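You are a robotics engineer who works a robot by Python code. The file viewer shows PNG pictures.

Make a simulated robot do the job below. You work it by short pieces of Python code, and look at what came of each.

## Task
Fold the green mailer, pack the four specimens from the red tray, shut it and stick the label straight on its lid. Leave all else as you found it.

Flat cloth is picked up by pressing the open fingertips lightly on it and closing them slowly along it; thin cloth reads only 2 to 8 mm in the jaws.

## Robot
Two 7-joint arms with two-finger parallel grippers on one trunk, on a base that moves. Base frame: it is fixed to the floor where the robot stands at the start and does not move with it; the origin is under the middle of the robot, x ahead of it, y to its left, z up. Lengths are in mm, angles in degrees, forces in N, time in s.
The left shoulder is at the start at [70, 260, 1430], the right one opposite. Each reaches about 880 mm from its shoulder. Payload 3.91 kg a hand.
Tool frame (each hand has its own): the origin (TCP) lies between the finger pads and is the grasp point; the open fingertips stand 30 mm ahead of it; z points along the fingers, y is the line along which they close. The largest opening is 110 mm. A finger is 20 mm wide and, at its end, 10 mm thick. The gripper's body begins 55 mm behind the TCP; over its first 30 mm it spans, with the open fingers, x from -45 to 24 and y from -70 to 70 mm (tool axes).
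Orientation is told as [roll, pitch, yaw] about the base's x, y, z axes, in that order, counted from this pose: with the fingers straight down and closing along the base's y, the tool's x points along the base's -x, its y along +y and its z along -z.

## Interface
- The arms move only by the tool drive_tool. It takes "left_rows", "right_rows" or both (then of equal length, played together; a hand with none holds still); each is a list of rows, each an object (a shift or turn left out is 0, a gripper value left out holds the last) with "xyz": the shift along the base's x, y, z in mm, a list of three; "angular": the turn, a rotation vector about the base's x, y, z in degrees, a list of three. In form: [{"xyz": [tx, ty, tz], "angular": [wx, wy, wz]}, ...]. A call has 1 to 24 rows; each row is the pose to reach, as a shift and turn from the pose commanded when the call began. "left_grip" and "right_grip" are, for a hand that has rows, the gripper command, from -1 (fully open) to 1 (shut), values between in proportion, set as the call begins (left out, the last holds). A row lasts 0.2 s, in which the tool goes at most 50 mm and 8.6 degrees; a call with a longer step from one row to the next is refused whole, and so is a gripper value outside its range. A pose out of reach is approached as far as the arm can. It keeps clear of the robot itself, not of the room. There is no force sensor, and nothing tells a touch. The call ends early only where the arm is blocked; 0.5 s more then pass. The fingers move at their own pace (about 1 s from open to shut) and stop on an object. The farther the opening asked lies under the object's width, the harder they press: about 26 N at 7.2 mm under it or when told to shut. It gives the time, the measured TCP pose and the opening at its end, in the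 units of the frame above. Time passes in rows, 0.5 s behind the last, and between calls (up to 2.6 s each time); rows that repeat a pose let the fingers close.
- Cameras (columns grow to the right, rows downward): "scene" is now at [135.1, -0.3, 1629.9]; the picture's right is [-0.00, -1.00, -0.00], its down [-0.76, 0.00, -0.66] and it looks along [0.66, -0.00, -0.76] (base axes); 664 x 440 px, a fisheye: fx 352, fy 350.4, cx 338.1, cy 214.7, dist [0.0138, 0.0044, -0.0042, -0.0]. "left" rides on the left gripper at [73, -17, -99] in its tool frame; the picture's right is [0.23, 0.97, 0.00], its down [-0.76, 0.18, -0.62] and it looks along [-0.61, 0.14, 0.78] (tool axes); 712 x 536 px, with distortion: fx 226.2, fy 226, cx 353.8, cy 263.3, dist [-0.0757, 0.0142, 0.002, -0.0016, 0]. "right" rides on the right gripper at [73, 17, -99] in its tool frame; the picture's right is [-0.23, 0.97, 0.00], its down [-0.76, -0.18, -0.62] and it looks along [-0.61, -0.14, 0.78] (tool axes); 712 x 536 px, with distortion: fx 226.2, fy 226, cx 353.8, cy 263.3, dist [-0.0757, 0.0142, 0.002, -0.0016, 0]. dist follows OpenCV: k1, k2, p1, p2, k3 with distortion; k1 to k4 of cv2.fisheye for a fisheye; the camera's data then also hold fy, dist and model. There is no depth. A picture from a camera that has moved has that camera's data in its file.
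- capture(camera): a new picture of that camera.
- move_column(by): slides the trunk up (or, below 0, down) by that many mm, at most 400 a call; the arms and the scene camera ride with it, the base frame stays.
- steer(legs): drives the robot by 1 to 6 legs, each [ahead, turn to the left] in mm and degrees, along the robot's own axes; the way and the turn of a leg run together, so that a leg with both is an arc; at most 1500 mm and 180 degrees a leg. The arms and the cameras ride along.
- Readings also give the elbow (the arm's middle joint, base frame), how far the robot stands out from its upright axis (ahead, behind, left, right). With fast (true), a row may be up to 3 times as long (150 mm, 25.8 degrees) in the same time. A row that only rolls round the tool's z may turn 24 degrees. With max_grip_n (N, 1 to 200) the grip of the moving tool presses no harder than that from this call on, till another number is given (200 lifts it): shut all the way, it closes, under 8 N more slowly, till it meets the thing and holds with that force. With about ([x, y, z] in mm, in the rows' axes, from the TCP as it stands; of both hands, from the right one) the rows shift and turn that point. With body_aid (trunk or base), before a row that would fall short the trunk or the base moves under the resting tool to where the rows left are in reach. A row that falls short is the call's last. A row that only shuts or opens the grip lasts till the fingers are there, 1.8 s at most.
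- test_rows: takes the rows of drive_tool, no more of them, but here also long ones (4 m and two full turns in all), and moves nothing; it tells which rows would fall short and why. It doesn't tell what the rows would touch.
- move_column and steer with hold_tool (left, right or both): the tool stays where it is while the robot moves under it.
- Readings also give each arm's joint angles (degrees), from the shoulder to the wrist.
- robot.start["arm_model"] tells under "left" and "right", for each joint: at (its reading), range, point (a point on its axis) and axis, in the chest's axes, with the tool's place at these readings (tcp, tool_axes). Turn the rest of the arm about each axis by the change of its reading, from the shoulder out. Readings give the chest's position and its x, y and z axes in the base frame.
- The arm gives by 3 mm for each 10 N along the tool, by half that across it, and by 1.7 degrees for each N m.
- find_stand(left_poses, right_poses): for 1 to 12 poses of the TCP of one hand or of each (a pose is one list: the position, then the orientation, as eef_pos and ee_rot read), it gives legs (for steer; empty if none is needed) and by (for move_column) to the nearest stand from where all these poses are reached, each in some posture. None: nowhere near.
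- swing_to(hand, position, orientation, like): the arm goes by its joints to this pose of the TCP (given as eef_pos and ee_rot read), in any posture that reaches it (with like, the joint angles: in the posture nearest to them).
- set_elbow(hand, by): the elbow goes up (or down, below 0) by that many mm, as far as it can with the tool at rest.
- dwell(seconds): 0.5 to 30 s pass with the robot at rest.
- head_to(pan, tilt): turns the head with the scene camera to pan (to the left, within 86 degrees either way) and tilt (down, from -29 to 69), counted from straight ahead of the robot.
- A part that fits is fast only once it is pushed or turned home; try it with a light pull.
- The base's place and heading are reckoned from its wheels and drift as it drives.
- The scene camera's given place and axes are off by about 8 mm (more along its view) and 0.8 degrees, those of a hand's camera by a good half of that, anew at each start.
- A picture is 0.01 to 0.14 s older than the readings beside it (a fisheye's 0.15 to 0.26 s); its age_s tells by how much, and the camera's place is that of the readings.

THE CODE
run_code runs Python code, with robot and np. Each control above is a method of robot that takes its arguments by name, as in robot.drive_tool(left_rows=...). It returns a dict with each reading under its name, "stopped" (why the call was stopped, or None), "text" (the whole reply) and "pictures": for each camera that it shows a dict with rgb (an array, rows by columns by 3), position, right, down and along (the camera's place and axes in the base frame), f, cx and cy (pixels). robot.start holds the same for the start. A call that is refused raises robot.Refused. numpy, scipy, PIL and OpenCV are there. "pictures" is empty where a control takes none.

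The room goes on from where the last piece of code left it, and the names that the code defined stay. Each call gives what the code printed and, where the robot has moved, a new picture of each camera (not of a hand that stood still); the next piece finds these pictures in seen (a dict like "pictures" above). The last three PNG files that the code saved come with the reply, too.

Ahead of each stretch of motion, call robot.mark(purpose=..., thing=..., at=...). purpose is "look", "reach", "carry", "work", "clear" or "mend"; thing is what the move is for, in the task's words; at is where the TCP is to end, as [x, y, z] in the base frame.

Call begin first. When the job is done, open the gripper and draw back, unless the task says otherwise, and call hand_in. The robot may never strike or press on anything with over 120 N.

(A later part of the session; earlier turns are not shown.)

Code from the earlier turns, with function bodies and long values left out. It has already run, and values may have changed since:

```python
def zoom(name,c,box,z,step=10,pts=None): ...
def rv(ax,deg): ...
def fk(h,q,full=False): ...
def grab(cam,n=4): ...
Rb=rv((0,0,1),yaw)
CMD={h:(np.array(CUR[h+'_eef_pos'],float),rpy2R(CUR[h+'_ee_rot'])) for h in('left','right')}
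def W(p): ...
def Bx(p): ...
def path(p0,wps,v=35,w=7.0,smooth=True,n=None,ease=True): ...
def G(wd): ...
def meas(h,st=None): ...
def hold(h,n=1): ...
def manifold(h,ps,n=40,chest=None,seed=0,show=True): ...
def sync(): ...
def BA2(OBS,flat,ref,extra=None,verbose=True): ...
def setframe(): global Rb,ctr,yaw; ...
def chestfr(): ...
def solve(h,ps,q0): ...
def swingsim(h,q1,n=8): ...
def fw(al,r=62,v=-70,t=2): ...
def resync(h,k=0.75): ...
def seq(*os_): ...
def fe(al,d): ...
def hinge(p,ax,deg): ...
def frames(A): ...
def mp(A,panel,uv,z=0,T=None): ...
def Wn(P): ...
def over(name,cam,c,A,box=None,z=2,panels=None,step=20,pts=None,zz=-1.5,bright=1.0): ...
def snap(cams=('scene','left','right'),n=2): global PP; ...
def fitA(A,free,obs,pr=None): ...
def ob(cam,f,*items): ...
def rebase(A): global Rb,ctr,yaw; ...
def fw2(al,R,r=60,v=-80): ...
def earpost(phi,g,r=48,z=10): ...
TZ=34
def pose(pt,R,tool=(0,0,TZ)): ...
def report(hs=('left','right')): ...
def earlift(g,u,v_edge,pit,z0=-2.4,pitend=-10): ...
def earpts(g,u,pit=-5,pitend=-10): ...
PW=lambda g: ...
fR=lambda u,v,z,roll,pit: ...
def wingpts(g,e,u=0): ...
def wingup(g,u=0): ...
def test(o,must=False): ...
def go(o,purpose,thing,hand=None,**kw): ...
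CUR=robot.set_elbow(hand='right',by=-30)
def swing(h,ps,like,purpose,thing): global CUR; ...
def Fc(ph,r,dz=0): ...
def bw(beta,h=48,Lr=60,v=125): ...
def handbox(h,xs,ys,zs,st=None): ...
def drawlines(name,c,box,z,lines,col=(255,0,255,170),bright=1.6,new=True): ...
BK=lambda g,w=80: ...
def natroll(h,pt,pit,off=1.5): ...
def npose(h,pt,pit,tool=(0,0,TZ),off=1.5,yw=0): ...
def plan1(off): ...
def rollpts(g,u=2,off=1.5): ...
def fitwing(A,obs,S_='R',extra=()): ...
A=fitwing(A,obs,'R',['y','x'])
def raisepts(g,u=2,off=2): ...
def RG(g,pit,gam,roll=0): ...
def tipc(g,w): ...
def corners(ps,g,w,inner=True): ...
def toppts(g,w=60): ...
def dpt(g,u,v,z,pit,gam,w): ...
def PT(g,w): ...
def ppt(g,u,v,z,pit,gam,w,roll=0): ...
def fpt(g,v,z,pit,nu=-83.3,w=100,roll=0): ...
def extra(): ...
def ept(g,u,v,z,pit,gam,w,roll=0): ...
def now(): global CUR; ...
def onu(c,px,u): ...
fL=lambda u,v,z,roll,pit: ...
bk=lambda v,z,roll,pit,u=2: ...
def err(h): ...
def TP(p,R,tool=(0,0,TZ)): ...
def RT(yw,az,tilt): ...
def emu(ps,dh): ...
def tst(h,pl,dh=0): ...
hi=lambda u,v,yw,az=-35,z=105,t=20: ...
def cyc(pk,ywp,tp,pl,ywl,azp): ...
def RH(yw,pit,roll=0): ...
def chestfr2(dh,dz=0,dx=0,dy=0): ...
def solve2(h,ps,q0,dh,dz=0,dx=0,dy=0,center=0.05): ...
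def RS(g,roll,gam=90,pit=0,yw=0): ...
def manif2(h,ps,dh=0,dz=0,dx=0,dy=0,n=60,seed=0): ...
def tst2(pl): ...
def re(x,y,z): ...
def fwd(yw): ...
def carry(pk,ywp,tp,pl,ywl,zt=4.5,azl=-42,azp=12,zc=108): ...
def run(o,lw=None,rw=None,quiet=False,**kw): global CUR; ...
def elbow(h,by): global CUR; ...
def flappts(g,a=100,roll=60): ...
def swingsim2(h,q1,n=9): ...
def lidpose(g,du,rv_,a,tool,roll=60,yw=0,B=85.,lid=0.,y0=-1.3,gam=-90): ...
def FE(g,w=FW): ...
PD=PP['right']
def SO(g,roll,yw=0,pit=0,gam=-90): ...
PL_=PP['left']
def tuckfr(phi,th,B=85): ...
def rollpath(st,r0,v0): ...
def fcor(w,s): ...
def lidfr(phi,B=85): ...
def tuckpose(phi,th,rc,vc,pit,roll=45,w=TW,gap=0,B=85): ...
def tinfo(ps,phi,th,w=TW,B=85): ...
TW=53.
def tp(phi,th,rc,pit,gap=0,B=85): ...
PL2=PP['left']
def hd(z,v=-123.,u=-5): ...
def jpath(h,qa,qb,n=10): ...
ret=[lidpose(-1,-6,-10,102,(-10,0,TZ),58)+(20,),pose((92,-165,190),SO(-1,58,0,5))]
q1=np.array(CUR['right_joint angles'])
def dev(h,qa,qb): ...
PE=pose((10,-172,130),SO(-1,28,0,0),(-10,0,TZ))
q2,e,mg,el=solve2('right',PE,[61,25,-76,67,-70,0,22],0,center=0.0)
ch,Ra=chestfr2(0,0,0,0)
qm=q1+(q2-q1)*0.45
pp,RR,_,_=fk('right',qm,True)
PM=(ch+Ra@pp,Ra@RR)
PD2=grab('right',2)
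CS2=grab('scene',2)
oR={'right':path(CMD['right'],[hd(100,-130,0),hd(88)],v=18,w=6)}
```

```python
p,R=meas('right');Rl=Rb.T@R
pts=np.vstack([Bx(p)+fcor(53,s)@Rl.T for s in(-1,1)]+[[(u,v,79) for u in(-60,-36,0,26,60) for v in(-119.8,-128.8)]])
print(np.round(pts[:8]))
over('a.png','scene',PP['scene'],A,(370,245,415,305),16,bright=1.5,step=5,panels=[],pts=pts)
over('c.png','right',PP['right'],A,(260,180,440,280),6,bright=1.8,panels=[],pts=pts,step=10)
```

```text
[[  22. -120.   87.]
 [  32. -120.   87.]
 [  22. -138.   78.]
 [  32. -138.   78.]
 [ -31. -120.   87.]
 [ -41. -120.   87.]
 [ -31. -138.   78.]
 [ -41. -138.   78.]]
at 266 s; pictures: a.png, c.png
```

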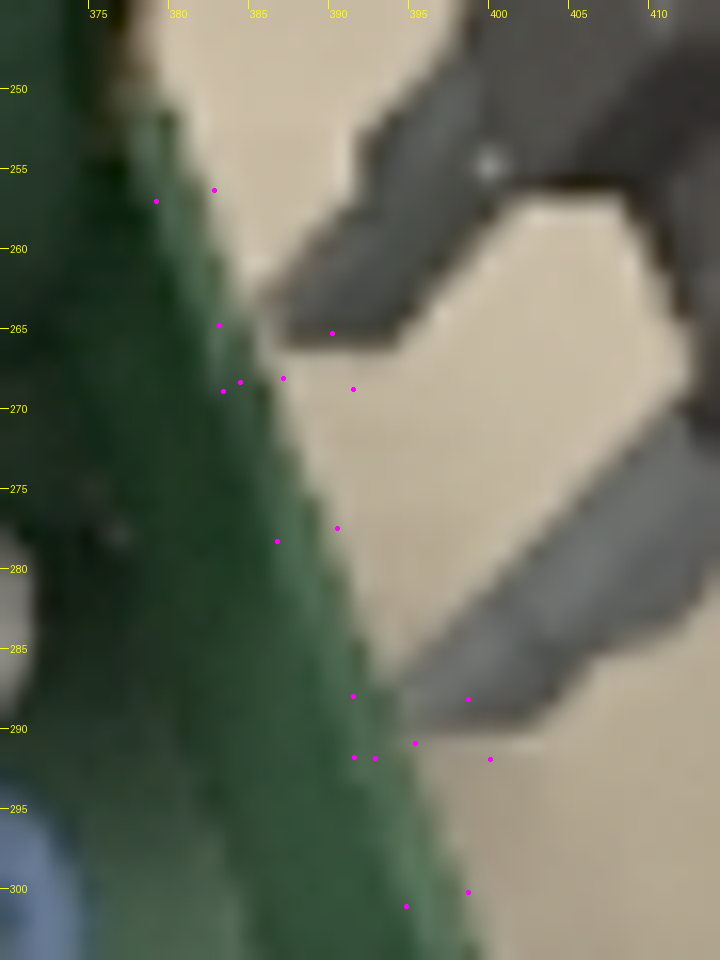

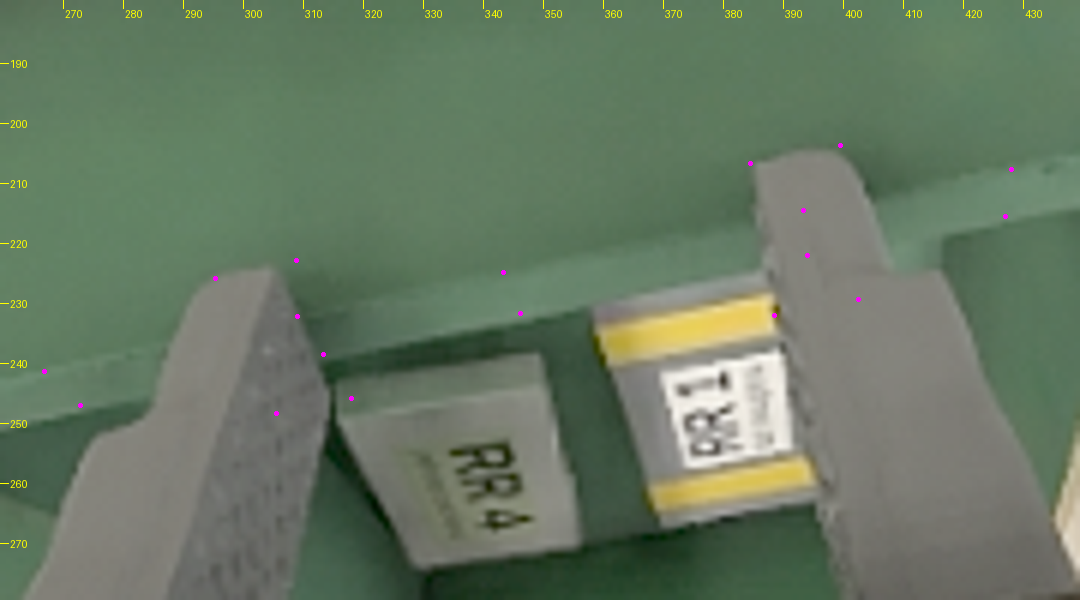

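```python
A['x']=3.0
L0=CMD['left']
HL=frames(dict(A,lid=0))['lid']@np.array([159,0,-1.5,1.]);HL=HL[:3];print(HL)
def lidrot(ps,phi,inw=0.):
    Rr=Rb@rv((0,-1,0),phi)@Rb.T;h=W(HL);p=h+Rr@(ps[0]-h);o,e,ev,n=tuckfr(phi,106)
    return (p-Rb@n*inw,Rr@ps[1])
o={'right':path(CMD['right'],[hd(84,-121.5),hd(77,-121.5)],v=4,ease=False)}
o=seq(o,{'left':path(L0,[lidrot(L0,ph,2*ph/40) for ph in (10,20,30,40)],v=20,w=6)})
for ph in (0,40,60,68,76): print(ph,tinfo(lidrot(L0,ph,2*min(1,ph/40)),ph,108,TW))
go(o,'work','lid of the mailer',hand='left')
print(err('left'),err('right'))
snap()
A['lid']=40;A['tuck']=106
over('a.png','scene',PP['scene'],A,(230,170,430,360),4,bright=1.4)
over('b.png','left',PP['left'],A,(100,0,600,330),2,bright=1.5)
over('c.png','right',PP['right'],A,(200,80,520,330),3,bright=1.6)
```

```text
[90.8 -1.3 76.2]
0 {'r': 44, 'gap': np.float64(0.7), 'far_gap': np.float64(5.5), 'far_a': (126, 143), 'nearlow': array([ 61.,  41., 227.]), 'tip': array([ 33., 220.])}
40 {'r': 44, 'gap': np.float64(-1.3), 'far_gap': np.float64(6.0), 'far_a': (124, 141), 'nearlow': array([-37.,  41., 169.]), 'tip': array([-46., 149.])}
60 {'r': 44, 'gap': np.float64(-1.3), 'far_gap': np.float64(6.0), 'far_a': (124, 141), 'nearlow': array([-61.,  41., 119.]), 'tip': array([-62.,  98.])}
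68 {'r': 44, 'gap': np.float64(-1.3), 'far_gap': np.float64(6.0), 'far_a': (124, 141), 'nearlow': array([-65.,  41.,  98.]), 'tip': array([-64.,  77.])}
76 {'r': 44, 'gap': np.float64(-1.3), 'far_gap': np.float64(6.0), 'far_a': (124, 141), 'nearlow': array([-67.,  41.,  76.]), 'tip': array([-62.,  55.])}
11 rows: every row is in reach
right tip(box) [  -4.1 -129.7   74.3] rpy [  0.1 -25.3  89.9] err [0.9 0.7 1.4] 0.3 w 53.1 q [61, 24, -79, 68, -67, 0, 24]
left tip(box) [ -4.1  33.1 182.6] rpy [  21.   -43.3 -104.8] err [-0.6 -0.4 -2.3] 0.3 w 53.7 q [50, 36, -71, 112, -41, -27, 50]
[-0.6 -0.4 -2.3] [0.9 0.7 1.4]
at 269 s; pictures: scene, right, left, a.png, b.png, c.png
```

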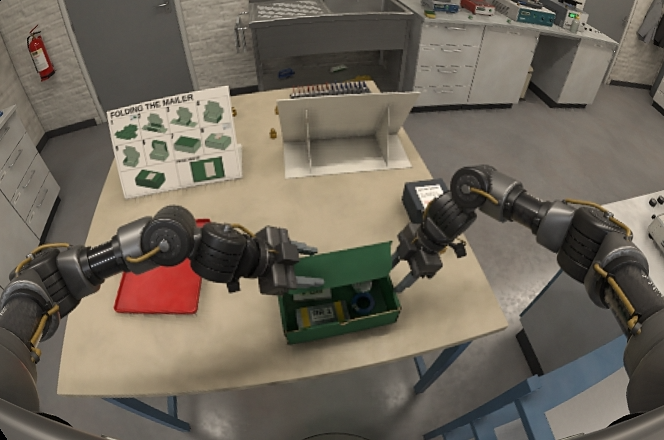

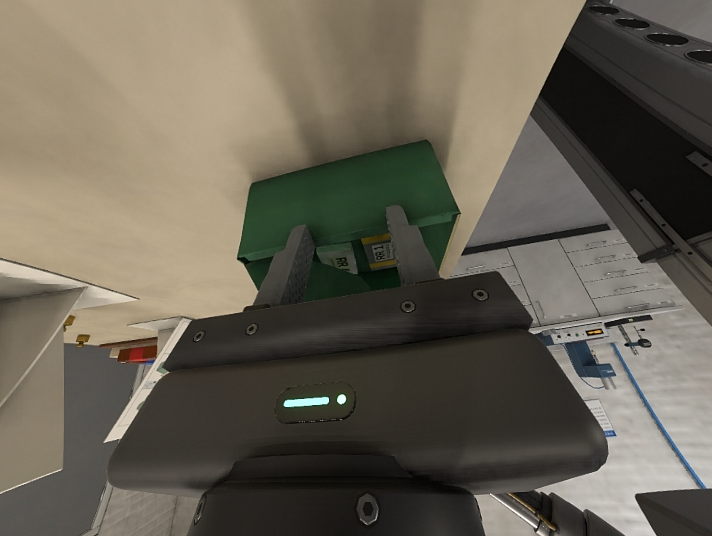

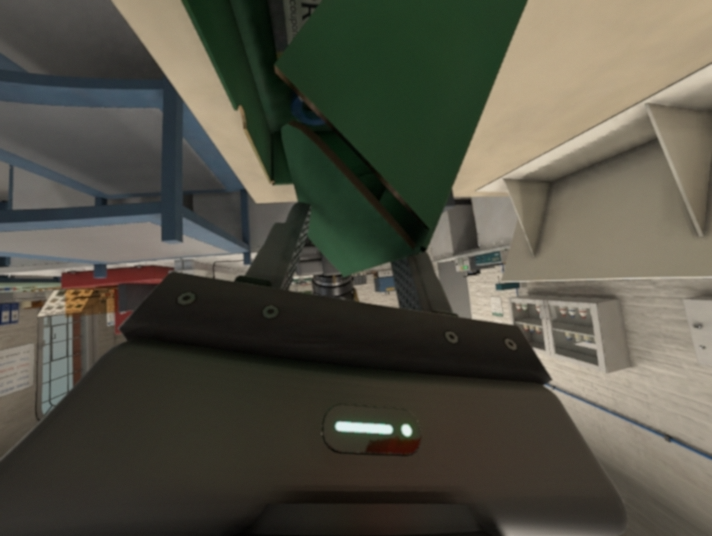

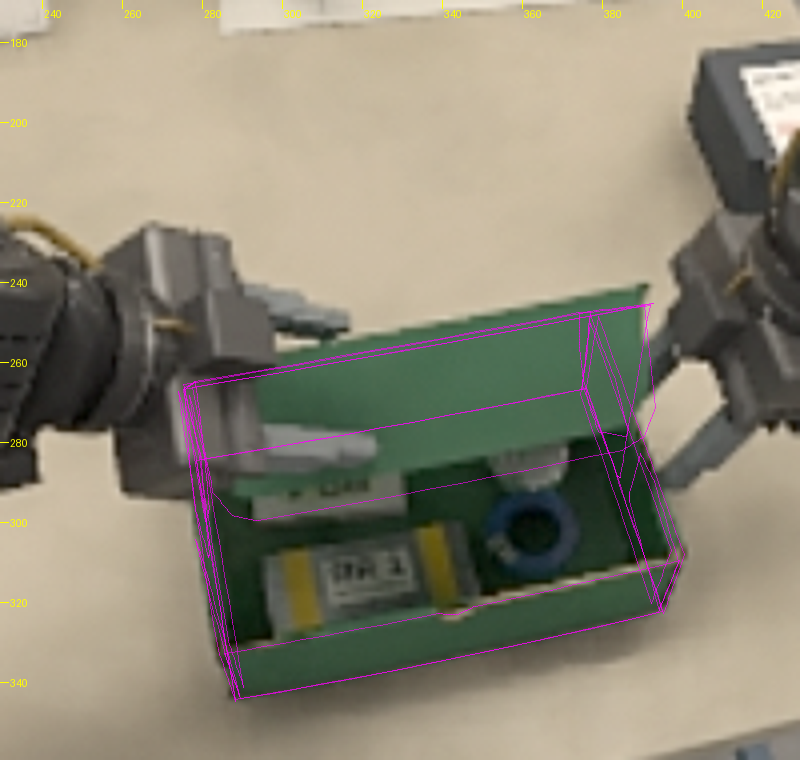

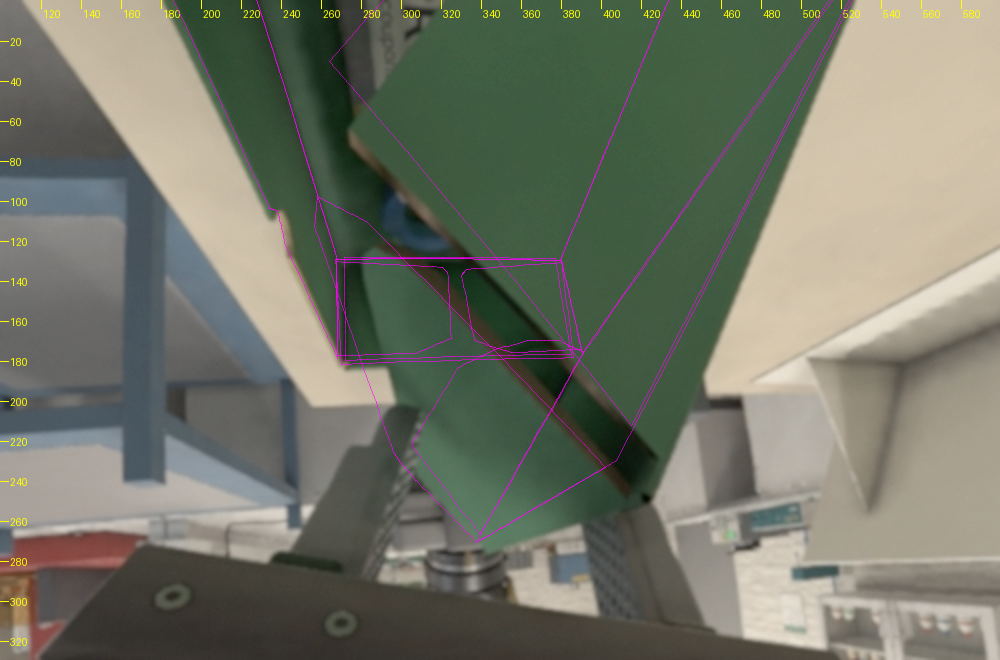

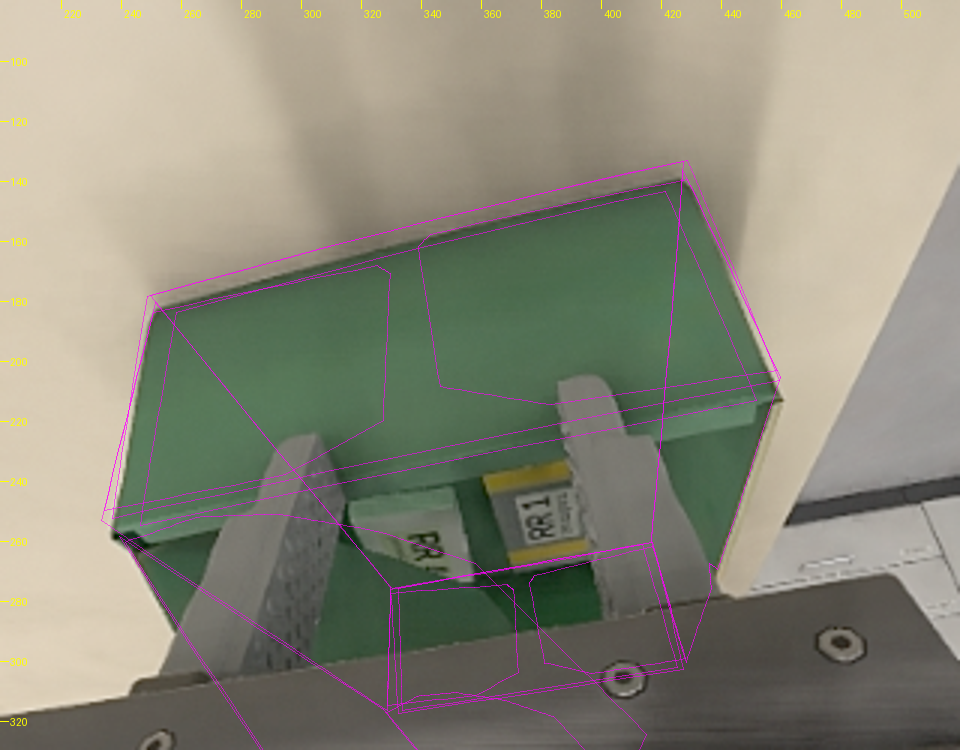

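```python
obs=[('scene',PP['scene'],'lid',(318,-115.5),-1.5,(391.3,241)),('scene',PP['scene'],'tuck',(391,-80),-1.5,(375,278.3)),('scene',PP['scene'],'tuck',(391,85),-1.5,(296,293)),
('left',PP['left'],'lid',(318,115.5),-3,(424,249)),('left',PP['left'],'lid',(318,-115.5),-3,(341,275)),('left',PP['left'],'tuck',(391,95),-1.5,(286,125))]
Af=fitA(A,['lid','tuck','B'],obs,{'B':0.3})
T=frames(Af);print('hinge',(T['lid']@[159,0,-1.5,1]).round(1),'tuck hinge',(T['tuck']@[318,0,-1.5,1]).round(1),'tip',(T['tuck']@[391,0,-3,1]).round(1))
print('tip radius',np.linalg.norm((T['lid']@[159,0,-1.5,1])-(T['tuck']@[391,0,-3,1])), 'wall inner top',(T['F']@[-157,0,0,1]).round(1))
over('b.png','left',PP['left'],Af,(100,0,600,330),2,bright=1.5)
over('a.png','scene',PP['scene'],Af,(260,220,420,350),6,bright=1.4)
```

```text
{'lid': 33.1, 'tuck': 117.4, 'B': 88.5} res [[1.4, 1.5], [2.9, 0.2], [0.8, 1.1], [0.8, 0.7], [0.5, 0.4], [-0.4, -18.6]]
hinge [86.  -1.3 76.5  1. ] tuck hinge [  2.7  -1.3 211.9   1. ] tip [-36.2  -1.3 150.1   1. ]
tip radius 142.66274963962297 wall inner top [-79.2  -1.3  74.5   1. ]
at 269 s; pictures: b.png, a.png
```

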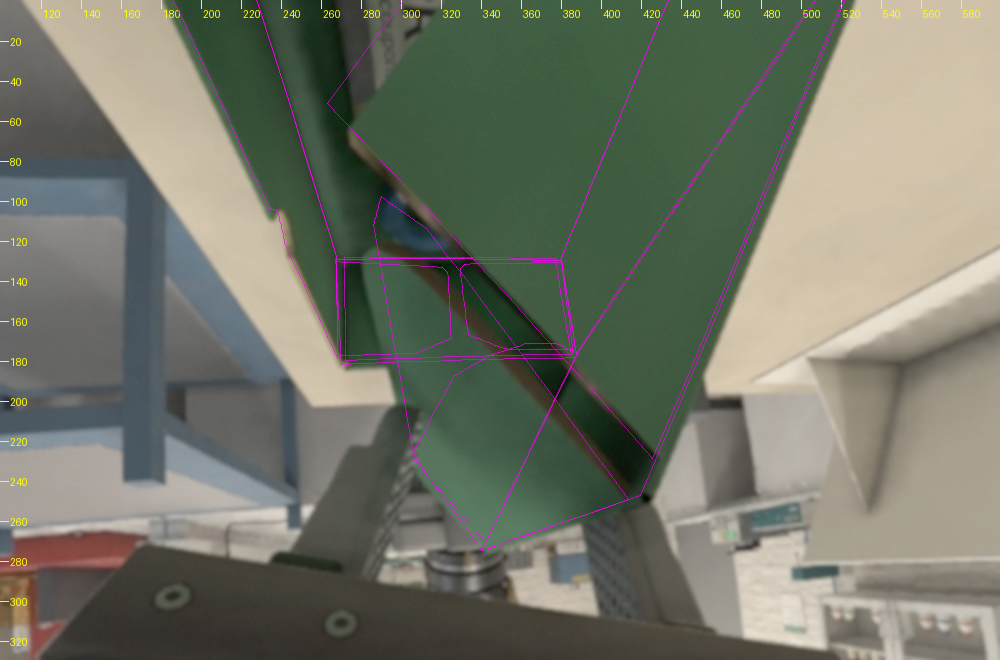

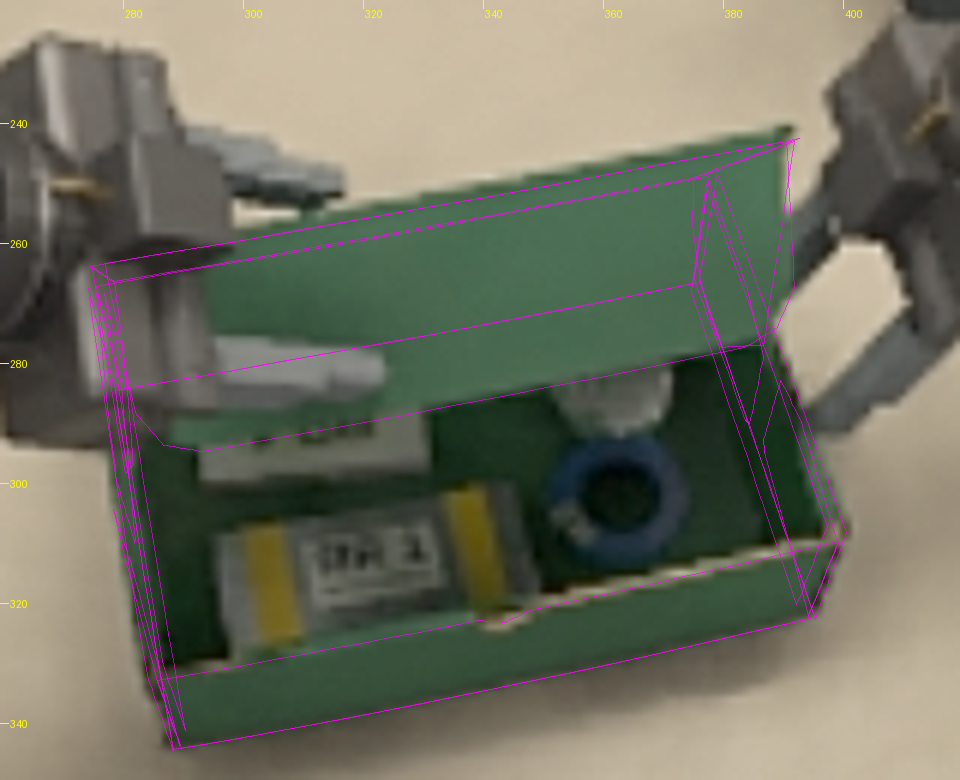

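```python
from scipy.optimize import brentq
TL=67.
def fpts(w,s):
    P=[(sx*10,s*(w/2+t),z) for sx in(-1,0,1) for t,z in [(0,34),(5,34),(10,34),(10,26),(10,18)]+[(15,zz) for zz in range(17,-50,-4)]]
    return np.array(P,float)
def wedge(phi,prel,w,afar,B=86,roll=45,vc=35,press=0):
    pit=(90-B-phi)+prel;R=SO(1,roll,0,pit);Rl=Rb.T@R;ol,el,ev,nl=lidfr(phi,B);Cn=fcor(w,1)@Rl.T;m=Cn[[0,2]].mean(0)
    p=ol+afar*el+(vc+1.3)*ev-m;p=p+nl*(-press-((p+Cn-ol)@nl).min());return (W(p),R)
def winfo(ps,phi,w,B=86):
    p=Bx(ps[0]);Rl=Rb.T@ps[1];N_=p+fcor(w,-1)@Rl.T
    def g(th): o,e,ev,n=tuckfr(phi,th,B);return ((N_-o)@n).min()
    try: th=brentq(g,60,140)
    except: th=60
    o,e,ev,n=tuckfr(phi,th,B);k=np.argmin((N_-o)@n);Q=p+fpts(w,-1)@Rl.T
    d=np.hypot(np.maximum(np.maximum(-82.5-Q[:,0],Q[:,0]+79),0),np.maximum(Q[:,2]-74.5,0)).min()
    return 'th',round(th),'r',round((N_[k]-o)@e),'tip',np.round((o+TL*e)[[0,2]]),'clear',round(d,1),'low',np.round(Q[np.argmin(Q[:,2])])
cur=meas('left')
for ph in (33,35,37):
    ol,el,ev,nl=lidfr(ph,86);F_=Bx(cur[0])+fcor(53.7,1)@(Rb.T@cur[1]).T;print(ph,((F_-ol)@nl).round(1),((F_-ol)@el).round(),winfo(cur,ph,53.7))
for ph,pr,w in [(35,15,53.7),(50,19,53.7),(60,23,53.7),(68,26,53.7),(72,28,53.7),(75,30,53.7),(75,30,70),(80,36,80),(88,45,80),(94,52,80)]:
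    ps=wedge(ph,pr,w,133);print(ph,pr,w,np.round(Bx(ps[0])),winfo(ps,ph,w))
```

```text
33 [-4.   5.7 -7.4  2.3] [139. 136. 125. 123.] ('th', 111, 'r', 62, 'tip', array([-31., 165.]), 'clear', np.float64(100.5), 'low', array([-38.,  40., 166.]))
35 [ 0.8 10.5 -3.   6.6] [139. 136. 125. 122.] ('th', 111, 'r', 57, 'tip', array([-35., 160.]), 'clear', np.float64(100.5), 'low', array([-38.,  40., 166.]))
37 [ 5.7 15.2  1.3 10.8] [139. 136. 125. 122.] ('th', 112, 'r', 51, 'tip', array([-37., 156.]), 'clear', np.float64(100.5), 'low', array([-38.,  40., 166.]))
35 15 53.7 [ -9.  59. 208.] ('th', 112, 'r', 54, 'tip', array([-34., 160.]), 'clear', np.float64(102.8), 'low', array([-35.,  42., 168.]))
50 19 53.7 [-38.  59. 181.] ('th', 109, 'r', 52, 'tip', array([-55., 127.]), 'clear', np.float64(65.5), 'low', array([-57.,  42., 136.]))
60 23 53.7 [-54.  59. 160.] ('th', 105, 'r', 49, 'tip', array([-65., 102.]), 'clear', np.float64(40.6), 'low', array([-68.,  42., 114.]))
68 26 53.7 [-64.  59. 141.] ('th', 102, 'r', 48, 'tip', array([-71.,  81.]), 'clear', np.float64(20.1), 'low', array([-74.,  42.,  94.]))
72 28 53.7 [-68.  59. 132.] ('th', 101, 'r', 46, 'tip', array([-73.,  71.]), 'clear', np.float64(10.1), 'low', array([-76.,  42.,  84.]))
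75 30 53.7 [-71.  59. 125.] ('th', 99, 'r', 45, 'tip', array([-74.,  62.]), 'clear', np.float64(2.9), 'low', array([-78.,  42.,  77.]))
75 30 70 [-77.  59. 120.] ('th', 89, 'r', 59, 'tip', array([-86.,  66.]), 'clear', np.float64(0.4), 'low', array([-90.,  42.,  67.]))
80 36 80 [-84.  59. 107.] ('th', 78, 'r', 65, 'tip', array([-96.,  55.]), 'clear', np.float64(12.5), 'low', array([-103.,   42.,   51.]))
88 45 80 [-88.  59.  90.] ('th', 67, 'r', 61, 'tip', array([-103.,   35.]), 'clear', np.float64(17.4), 'low', array([-108.,   42.,   35.]))
94 52 80 [-90.  59.  78.] ('th', 60, 'r', 58, 'tip', array([-104.,   19.]), 'clear', np.float64(19.7), 'low', array([-110.,   42.,   22.]))
at 269 s; pictures: none, as the robot has not moved
```

```python
S1=[(43,16.5),(50,18),(56,19.5),(62,21),(68,22.5),(73,24)]
wp=[wedge(ph,pr,53.7,133) for ph,pr in S1]
for (ph,pr),ps in zip(S1,wp):print(ph,pr,winfo(ps,ph,53.7))
S2=[(75,31,134),(77,39,136),(81,48,139),(87,56,142),(94,60,143)]
wp2=[wedge(ph,pr,53.7,a) for ph,pr,a in S2]
for (ph,pr,a),ps in zip(S2,wp2):print(ph,pr,winfo(ps,ph,53.7))
o={'left':path(CMD['left'],wp,v=16,w=5)}
test(seq(o,{'left':wp2}),True)
go(o,'work','lid of the mailer')
print(err('left'),err('right'))
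snap()
A.update(lid=73,tuck=104,B=86)
over('a.png','scene',PP['scene'],A,(260,230,420,360),6,bright=1.4,panels=['lid','tuck','F'])
over('b.png','left',PP['left'],A,(150,60,550,330),2.5,bright=1.8,panels=['lid','tuck','F'])
over('c.png','right',PP['right'],A,(200,80,520,330),3,bright=1.6,panels=['lid','tuck','F'])
```

```text
43 16.5 ('th', 111, 'r', 53, 'tip', array([-45., 143.]), 'clear', np.float64(82.6), 'low', array([-48.,  42., 151.]))
50 18 ('th', 110, 'r', 52, 'tip', array([-54., 126.]), 'clear', np.float64(64.7), 'low', array([-57.,  42., 135.]))
56 19.5 ('th', 108, 'r', 51, 'tip', array([-60., 112.]), 'clear', np.float64(49.2), 'low', array([-63.,  42., 121.]))
62 21 ('th', 107, 'r', 50, 'tip', array([-64.,  96.]), 'clear', np.float64(33.6), 'low', array([-68.,  42., 106.]))
68 22.5 ('th', 106, 'r', 50, 'tip', array([-67.,  80.]), 'clear', np.float64(18.1), 'low', array([-71.,  42.,  91.]))
73 24 ('th', 104, 'r', 49, 'tip', array([-68.,  67.]), 'clear', np.float64(6.8), 'low', array([-73.,  42.,  78.]))
75 31 ('th', 96, 'r', 45, 'tip', array([-77.,  63.]), 'clear', np.float64(3.9), 'low', array([-80.,  42.,  78.]))
77 39 ('th', 85, 'r', 41, 'tip', array([-90.,  61.]), 'clear', np.float64(7.8), 'low', array([-88.,  42.,  80.]))
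81 48 ('th', 69, 'r', 38, 'tip', array([-105.,   58.]), 'clear', np.float64(9.3), 'low', array([-97.,  42.,  77.]))
87 56 ('th', 60, 'r', 36, 'tip', array([-110.,   43.]), 'clear', np.float64(12.7), 'low', array([-104.,   42.,   66.]))
94 60 ('th', 60, 'r', 35, 'tip', array([-104.,   19.]), 'clear', np.float64(14.0), 'low', array([-105.,   42.,   46.]))
13 rows: every row is in reach
8 rows: every row is in reach
left tip(box) [-53.1  33.4 108.8] rpy [  55.   -30.1 -125.5] err [-0.9 -1.5 -0.4] 0.3 w 53.7 q [23, 33, -78, 112, 16, -37, -20]
[-0.9 -1.5 -0.4] [0.9 0.7 1.3]
at 271 s; pictures: scene, left, a.png, b.png, c.png
```

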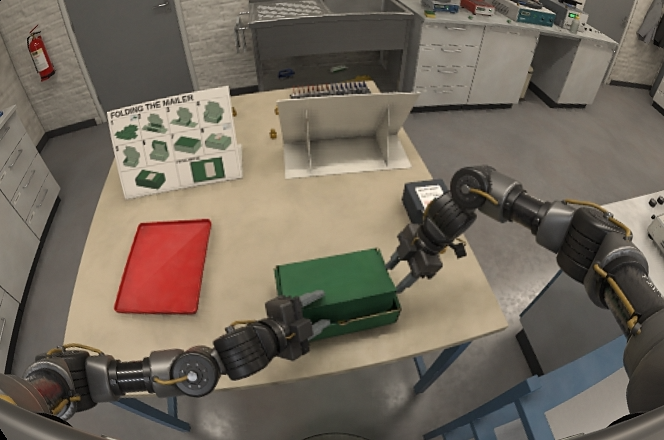

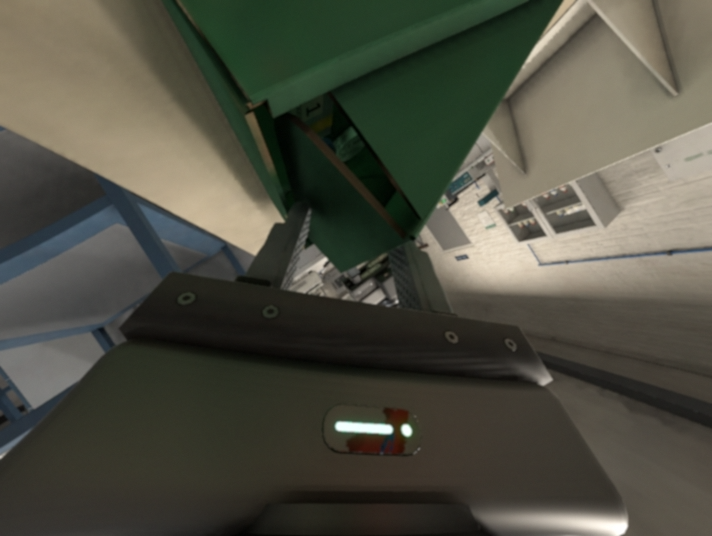

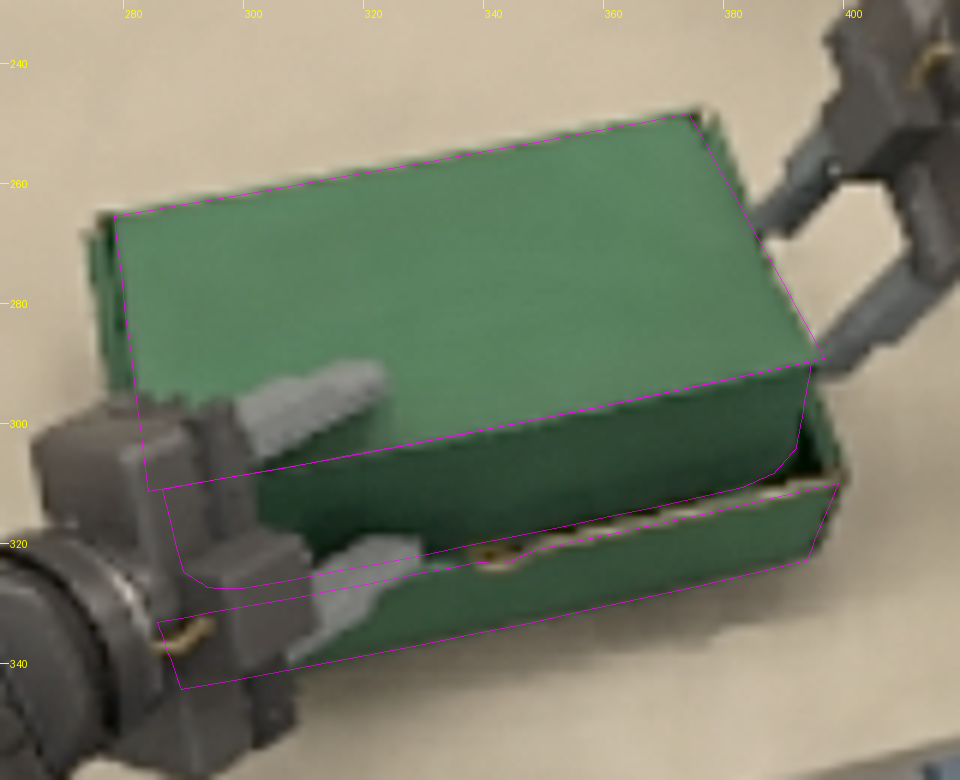

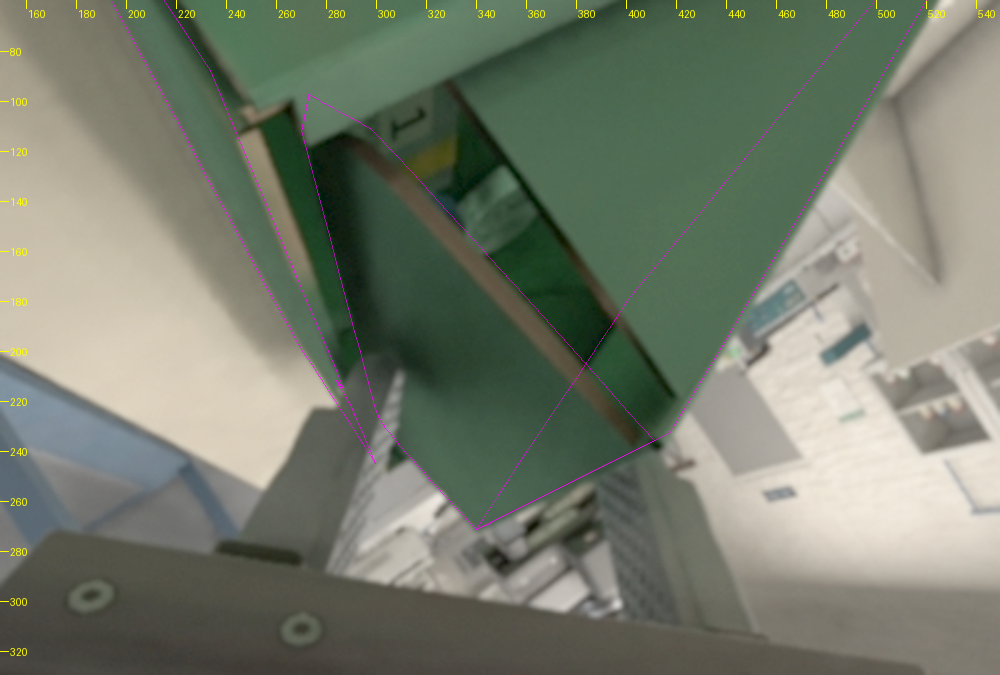

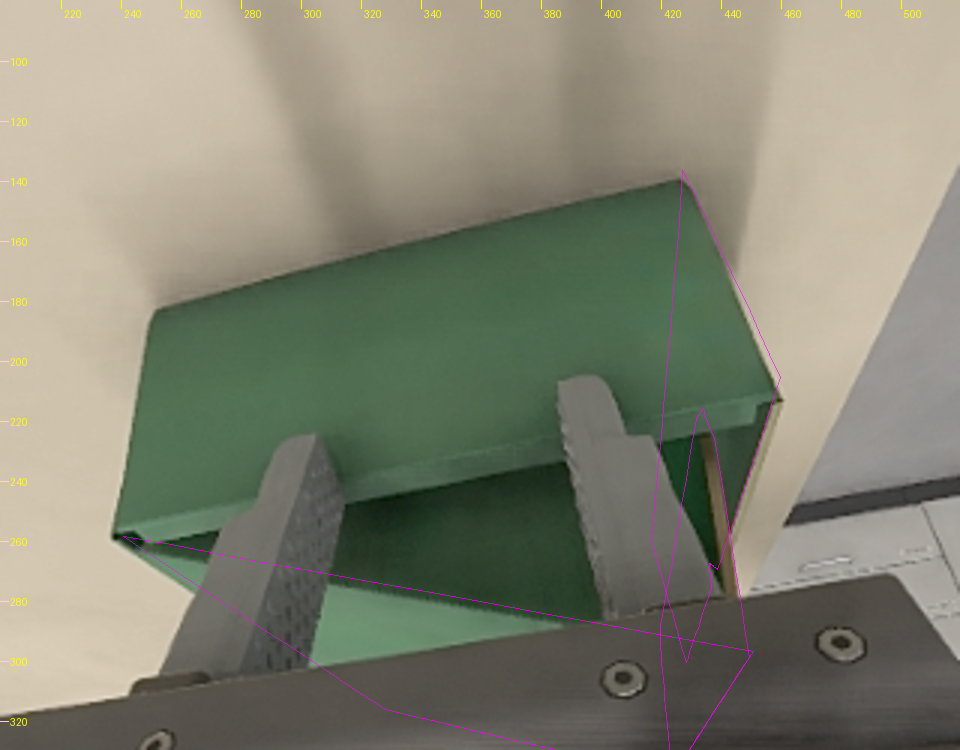

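```python
S2=[(74,31,134),(76,39,136),(80,48,139),(87,56,142),(94.5,60,143)]
wp2=[wedge(ph,pr,53.7,a) for ph,pr,a in S2]
for (ph,pr,a),ps in zip(S2,wp2):print(ph,pr,winfo(ps,ph,53.7))
go({'left':path(CMD['left'],wp2,v=11,w=5)},'work','lid of the mailer')
print(err('left'),err('right'))
snap()
A.update(lid=94,tuck=88,B=86)
over('a.png','scene',PP['scene'],A,(260,230,420,360),6,bright=1.4,panels=['lid','F'])
over('b.png','left',PP['left'],A,(150,30,550,330),2.5,bright=1.8,panels=['lid','F'])
over('c.png','right',PP['right'],A,(200,80,520,330),3,bright=1.6,panels=['lid','F'])
```

```text
74 31 ('th', 96, 'r', 45, 'tip', array([-77.,  66.]), 'clear', np.float64(6.9), 'low', array([-80.,  42.,  81.]))
76 39 ('th', 85, 'r', 41, 'tip', array([-90.,  65.]), 'clear', np.float64(10.3), 'low', array([-88.,  42.,  83.]))
80 48 ('th', 69, 'r', 38, 'tip', array([-105.,   61.]), 'clear', np.float64(11.8), 'low', array([-97.,  42.,  80.]))
87 56 ('th', 60, 'r', 36, 'tip', array([-110.,   43.]), 'clear', np.float64(12.7), 'low', array([-104.,   42.,   66.]))
94.5 60 ('th', 60, 'r', 35, 'tip', array([-104.,   17.]), 'clear', np.float64(13.8), 'low', array([-105.,   42.,   44.]))
8 rows: every row is in reach
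left tip(box) [-75.1  34.7  69.2] rpy [  40.3  -37.8 -117.6] err [ 1.7 -0.1 -0.1] 0.6 w 53.0 q [26, 34, -78, 108, 0, -35, 1]
[ 1.7 -0.1 -0.1] [1.  0.7 1.3]
at 273 s; pictures: scene, left, a.png, b.png, c.png
```

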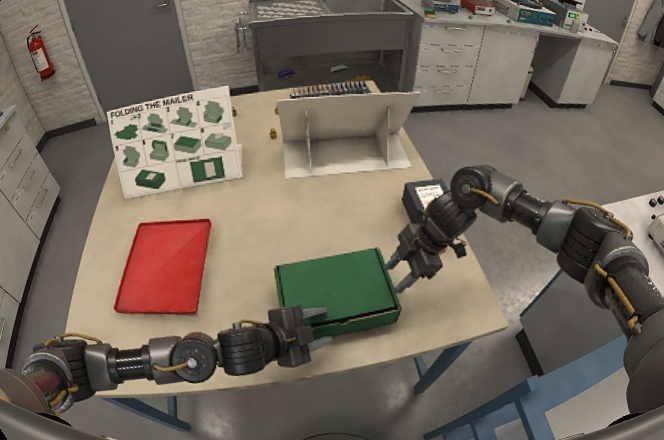

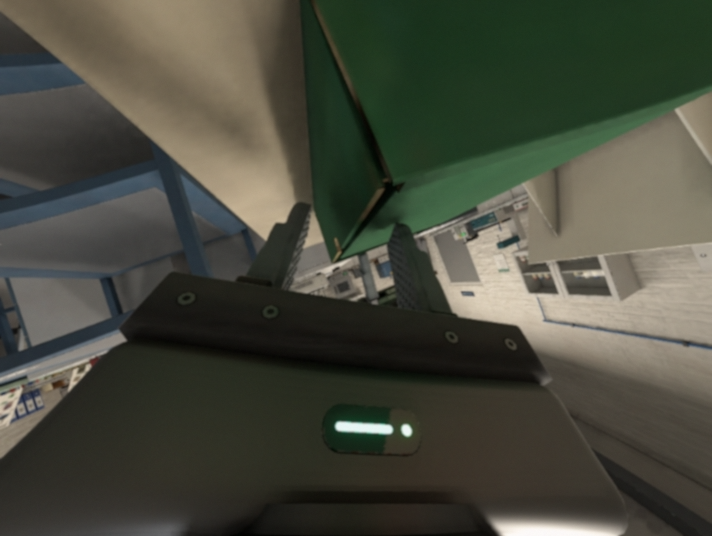

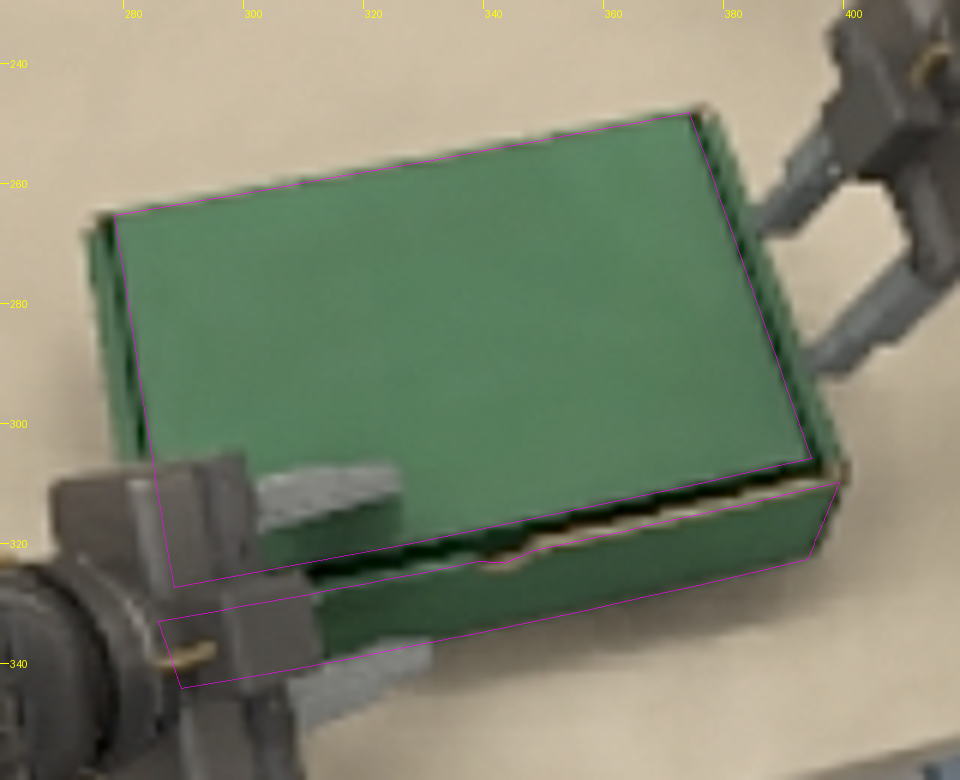

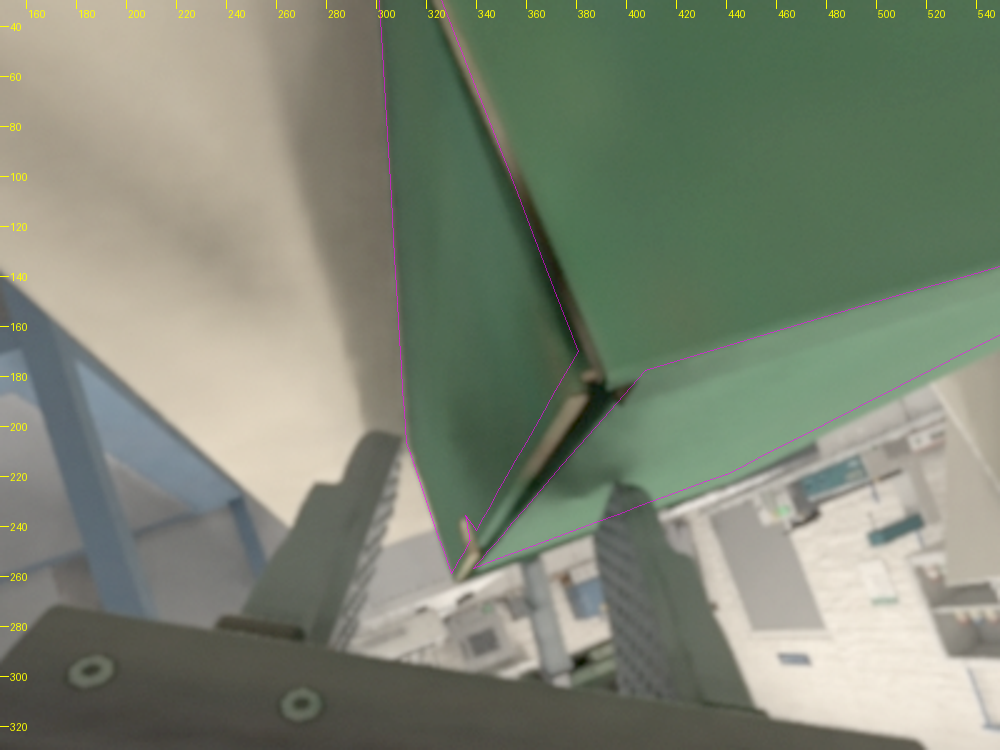

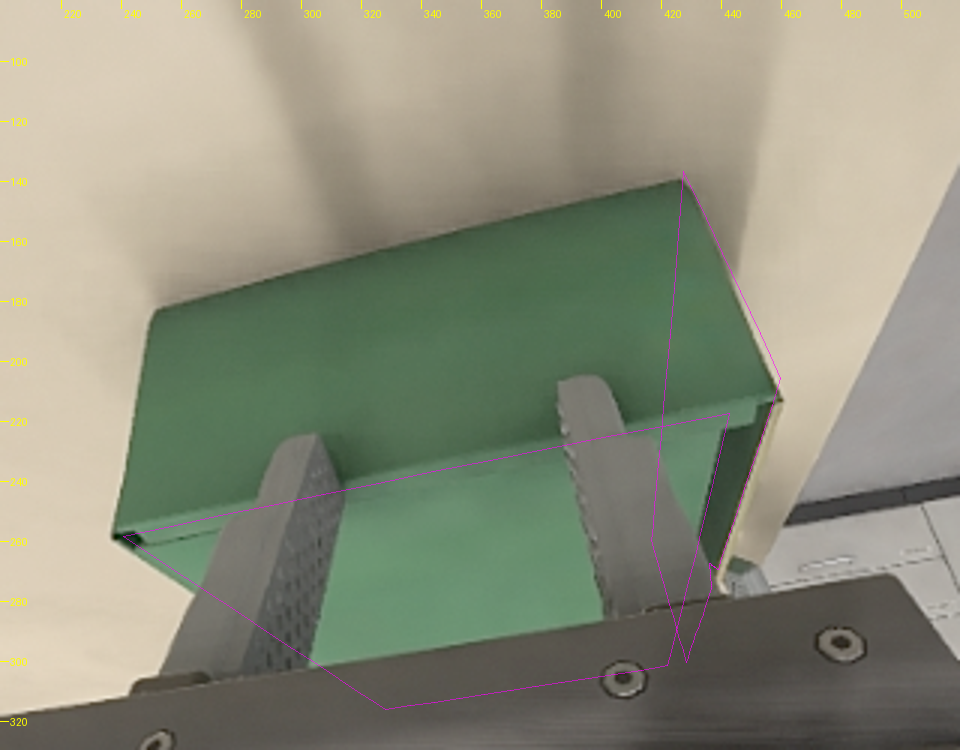

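```python
pr=wedge(94.5,60,53.7,143,press=5)
go({'left':path(CMD['left'],[pr],v=2.5,ease=False)+[pr]},'work','lid of the mailer')
print(err('left'),err('right'))
snap()
over('b.png','left',PP['left'],A,(300,130,480,290),5,bright=1.8,panels=['lid','F'])
over('c.png','right',PP['right'],A,(380,180,480,300),6,bright=1.6,panels=['lid','F'])
```

```text
4 rows: every row is in reach
left tip(box) [-73.9  33.8  66.7] rpy [  41.   -38.  -117.9] err [ 2.6 -0.9  2.1] 1.1 w 53.3 q [25, 34, -78, 108, 1, -34, 1]
[ 2.6 -0.9  2.1] [0.9 0.7 1.3]
at 274 s; pictures: scene, b.png, c.png
```

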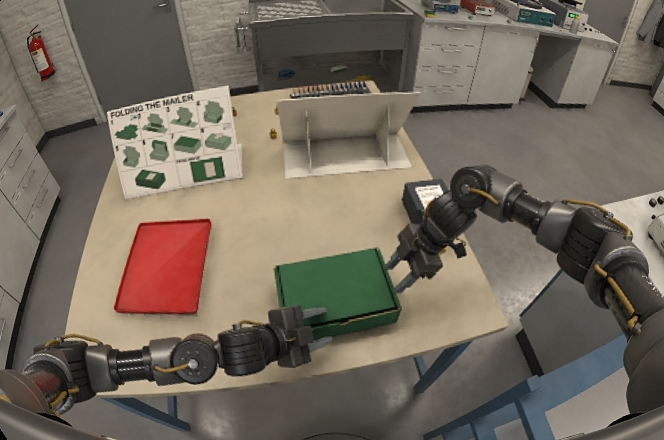

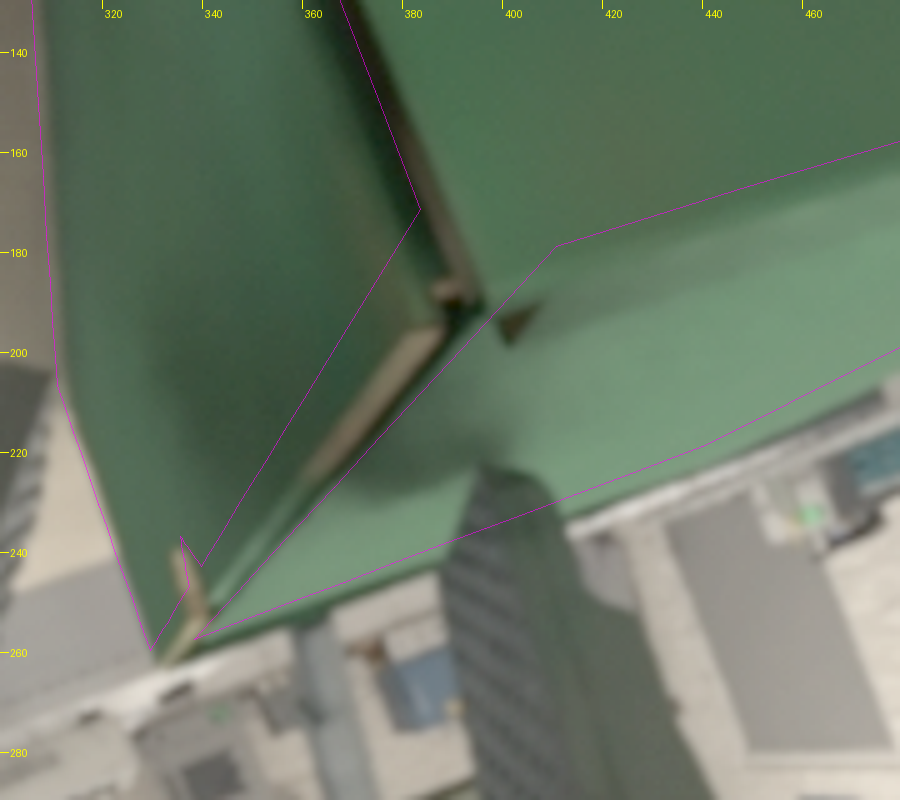

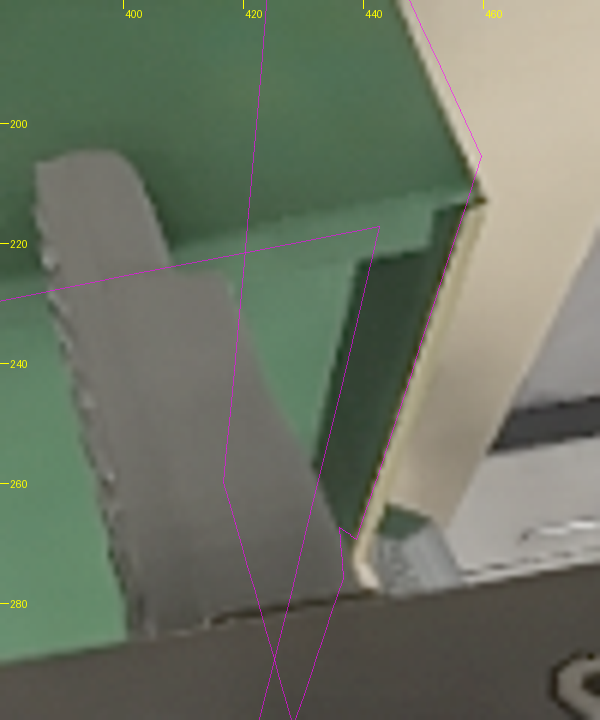

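```python
zoom('a.png',PD2,(360,0,560,170),5,10)
zoom('b.png',PL2,(330,130,440,220),9,10)
zoom('c.png',CS2,(390,165,470,265),10,10)
print(PD['position'],PL_['position'],PD2['position'],PL2['position'])
```

```text
[1012.1 -461.6 1032.4] [ 982.1  170.7 1030.2] [1073.9 -569.9 1199.9] [1053.3   36.1 1178.2]
at 274 s; pictures: a.png, b.png, c.png
```

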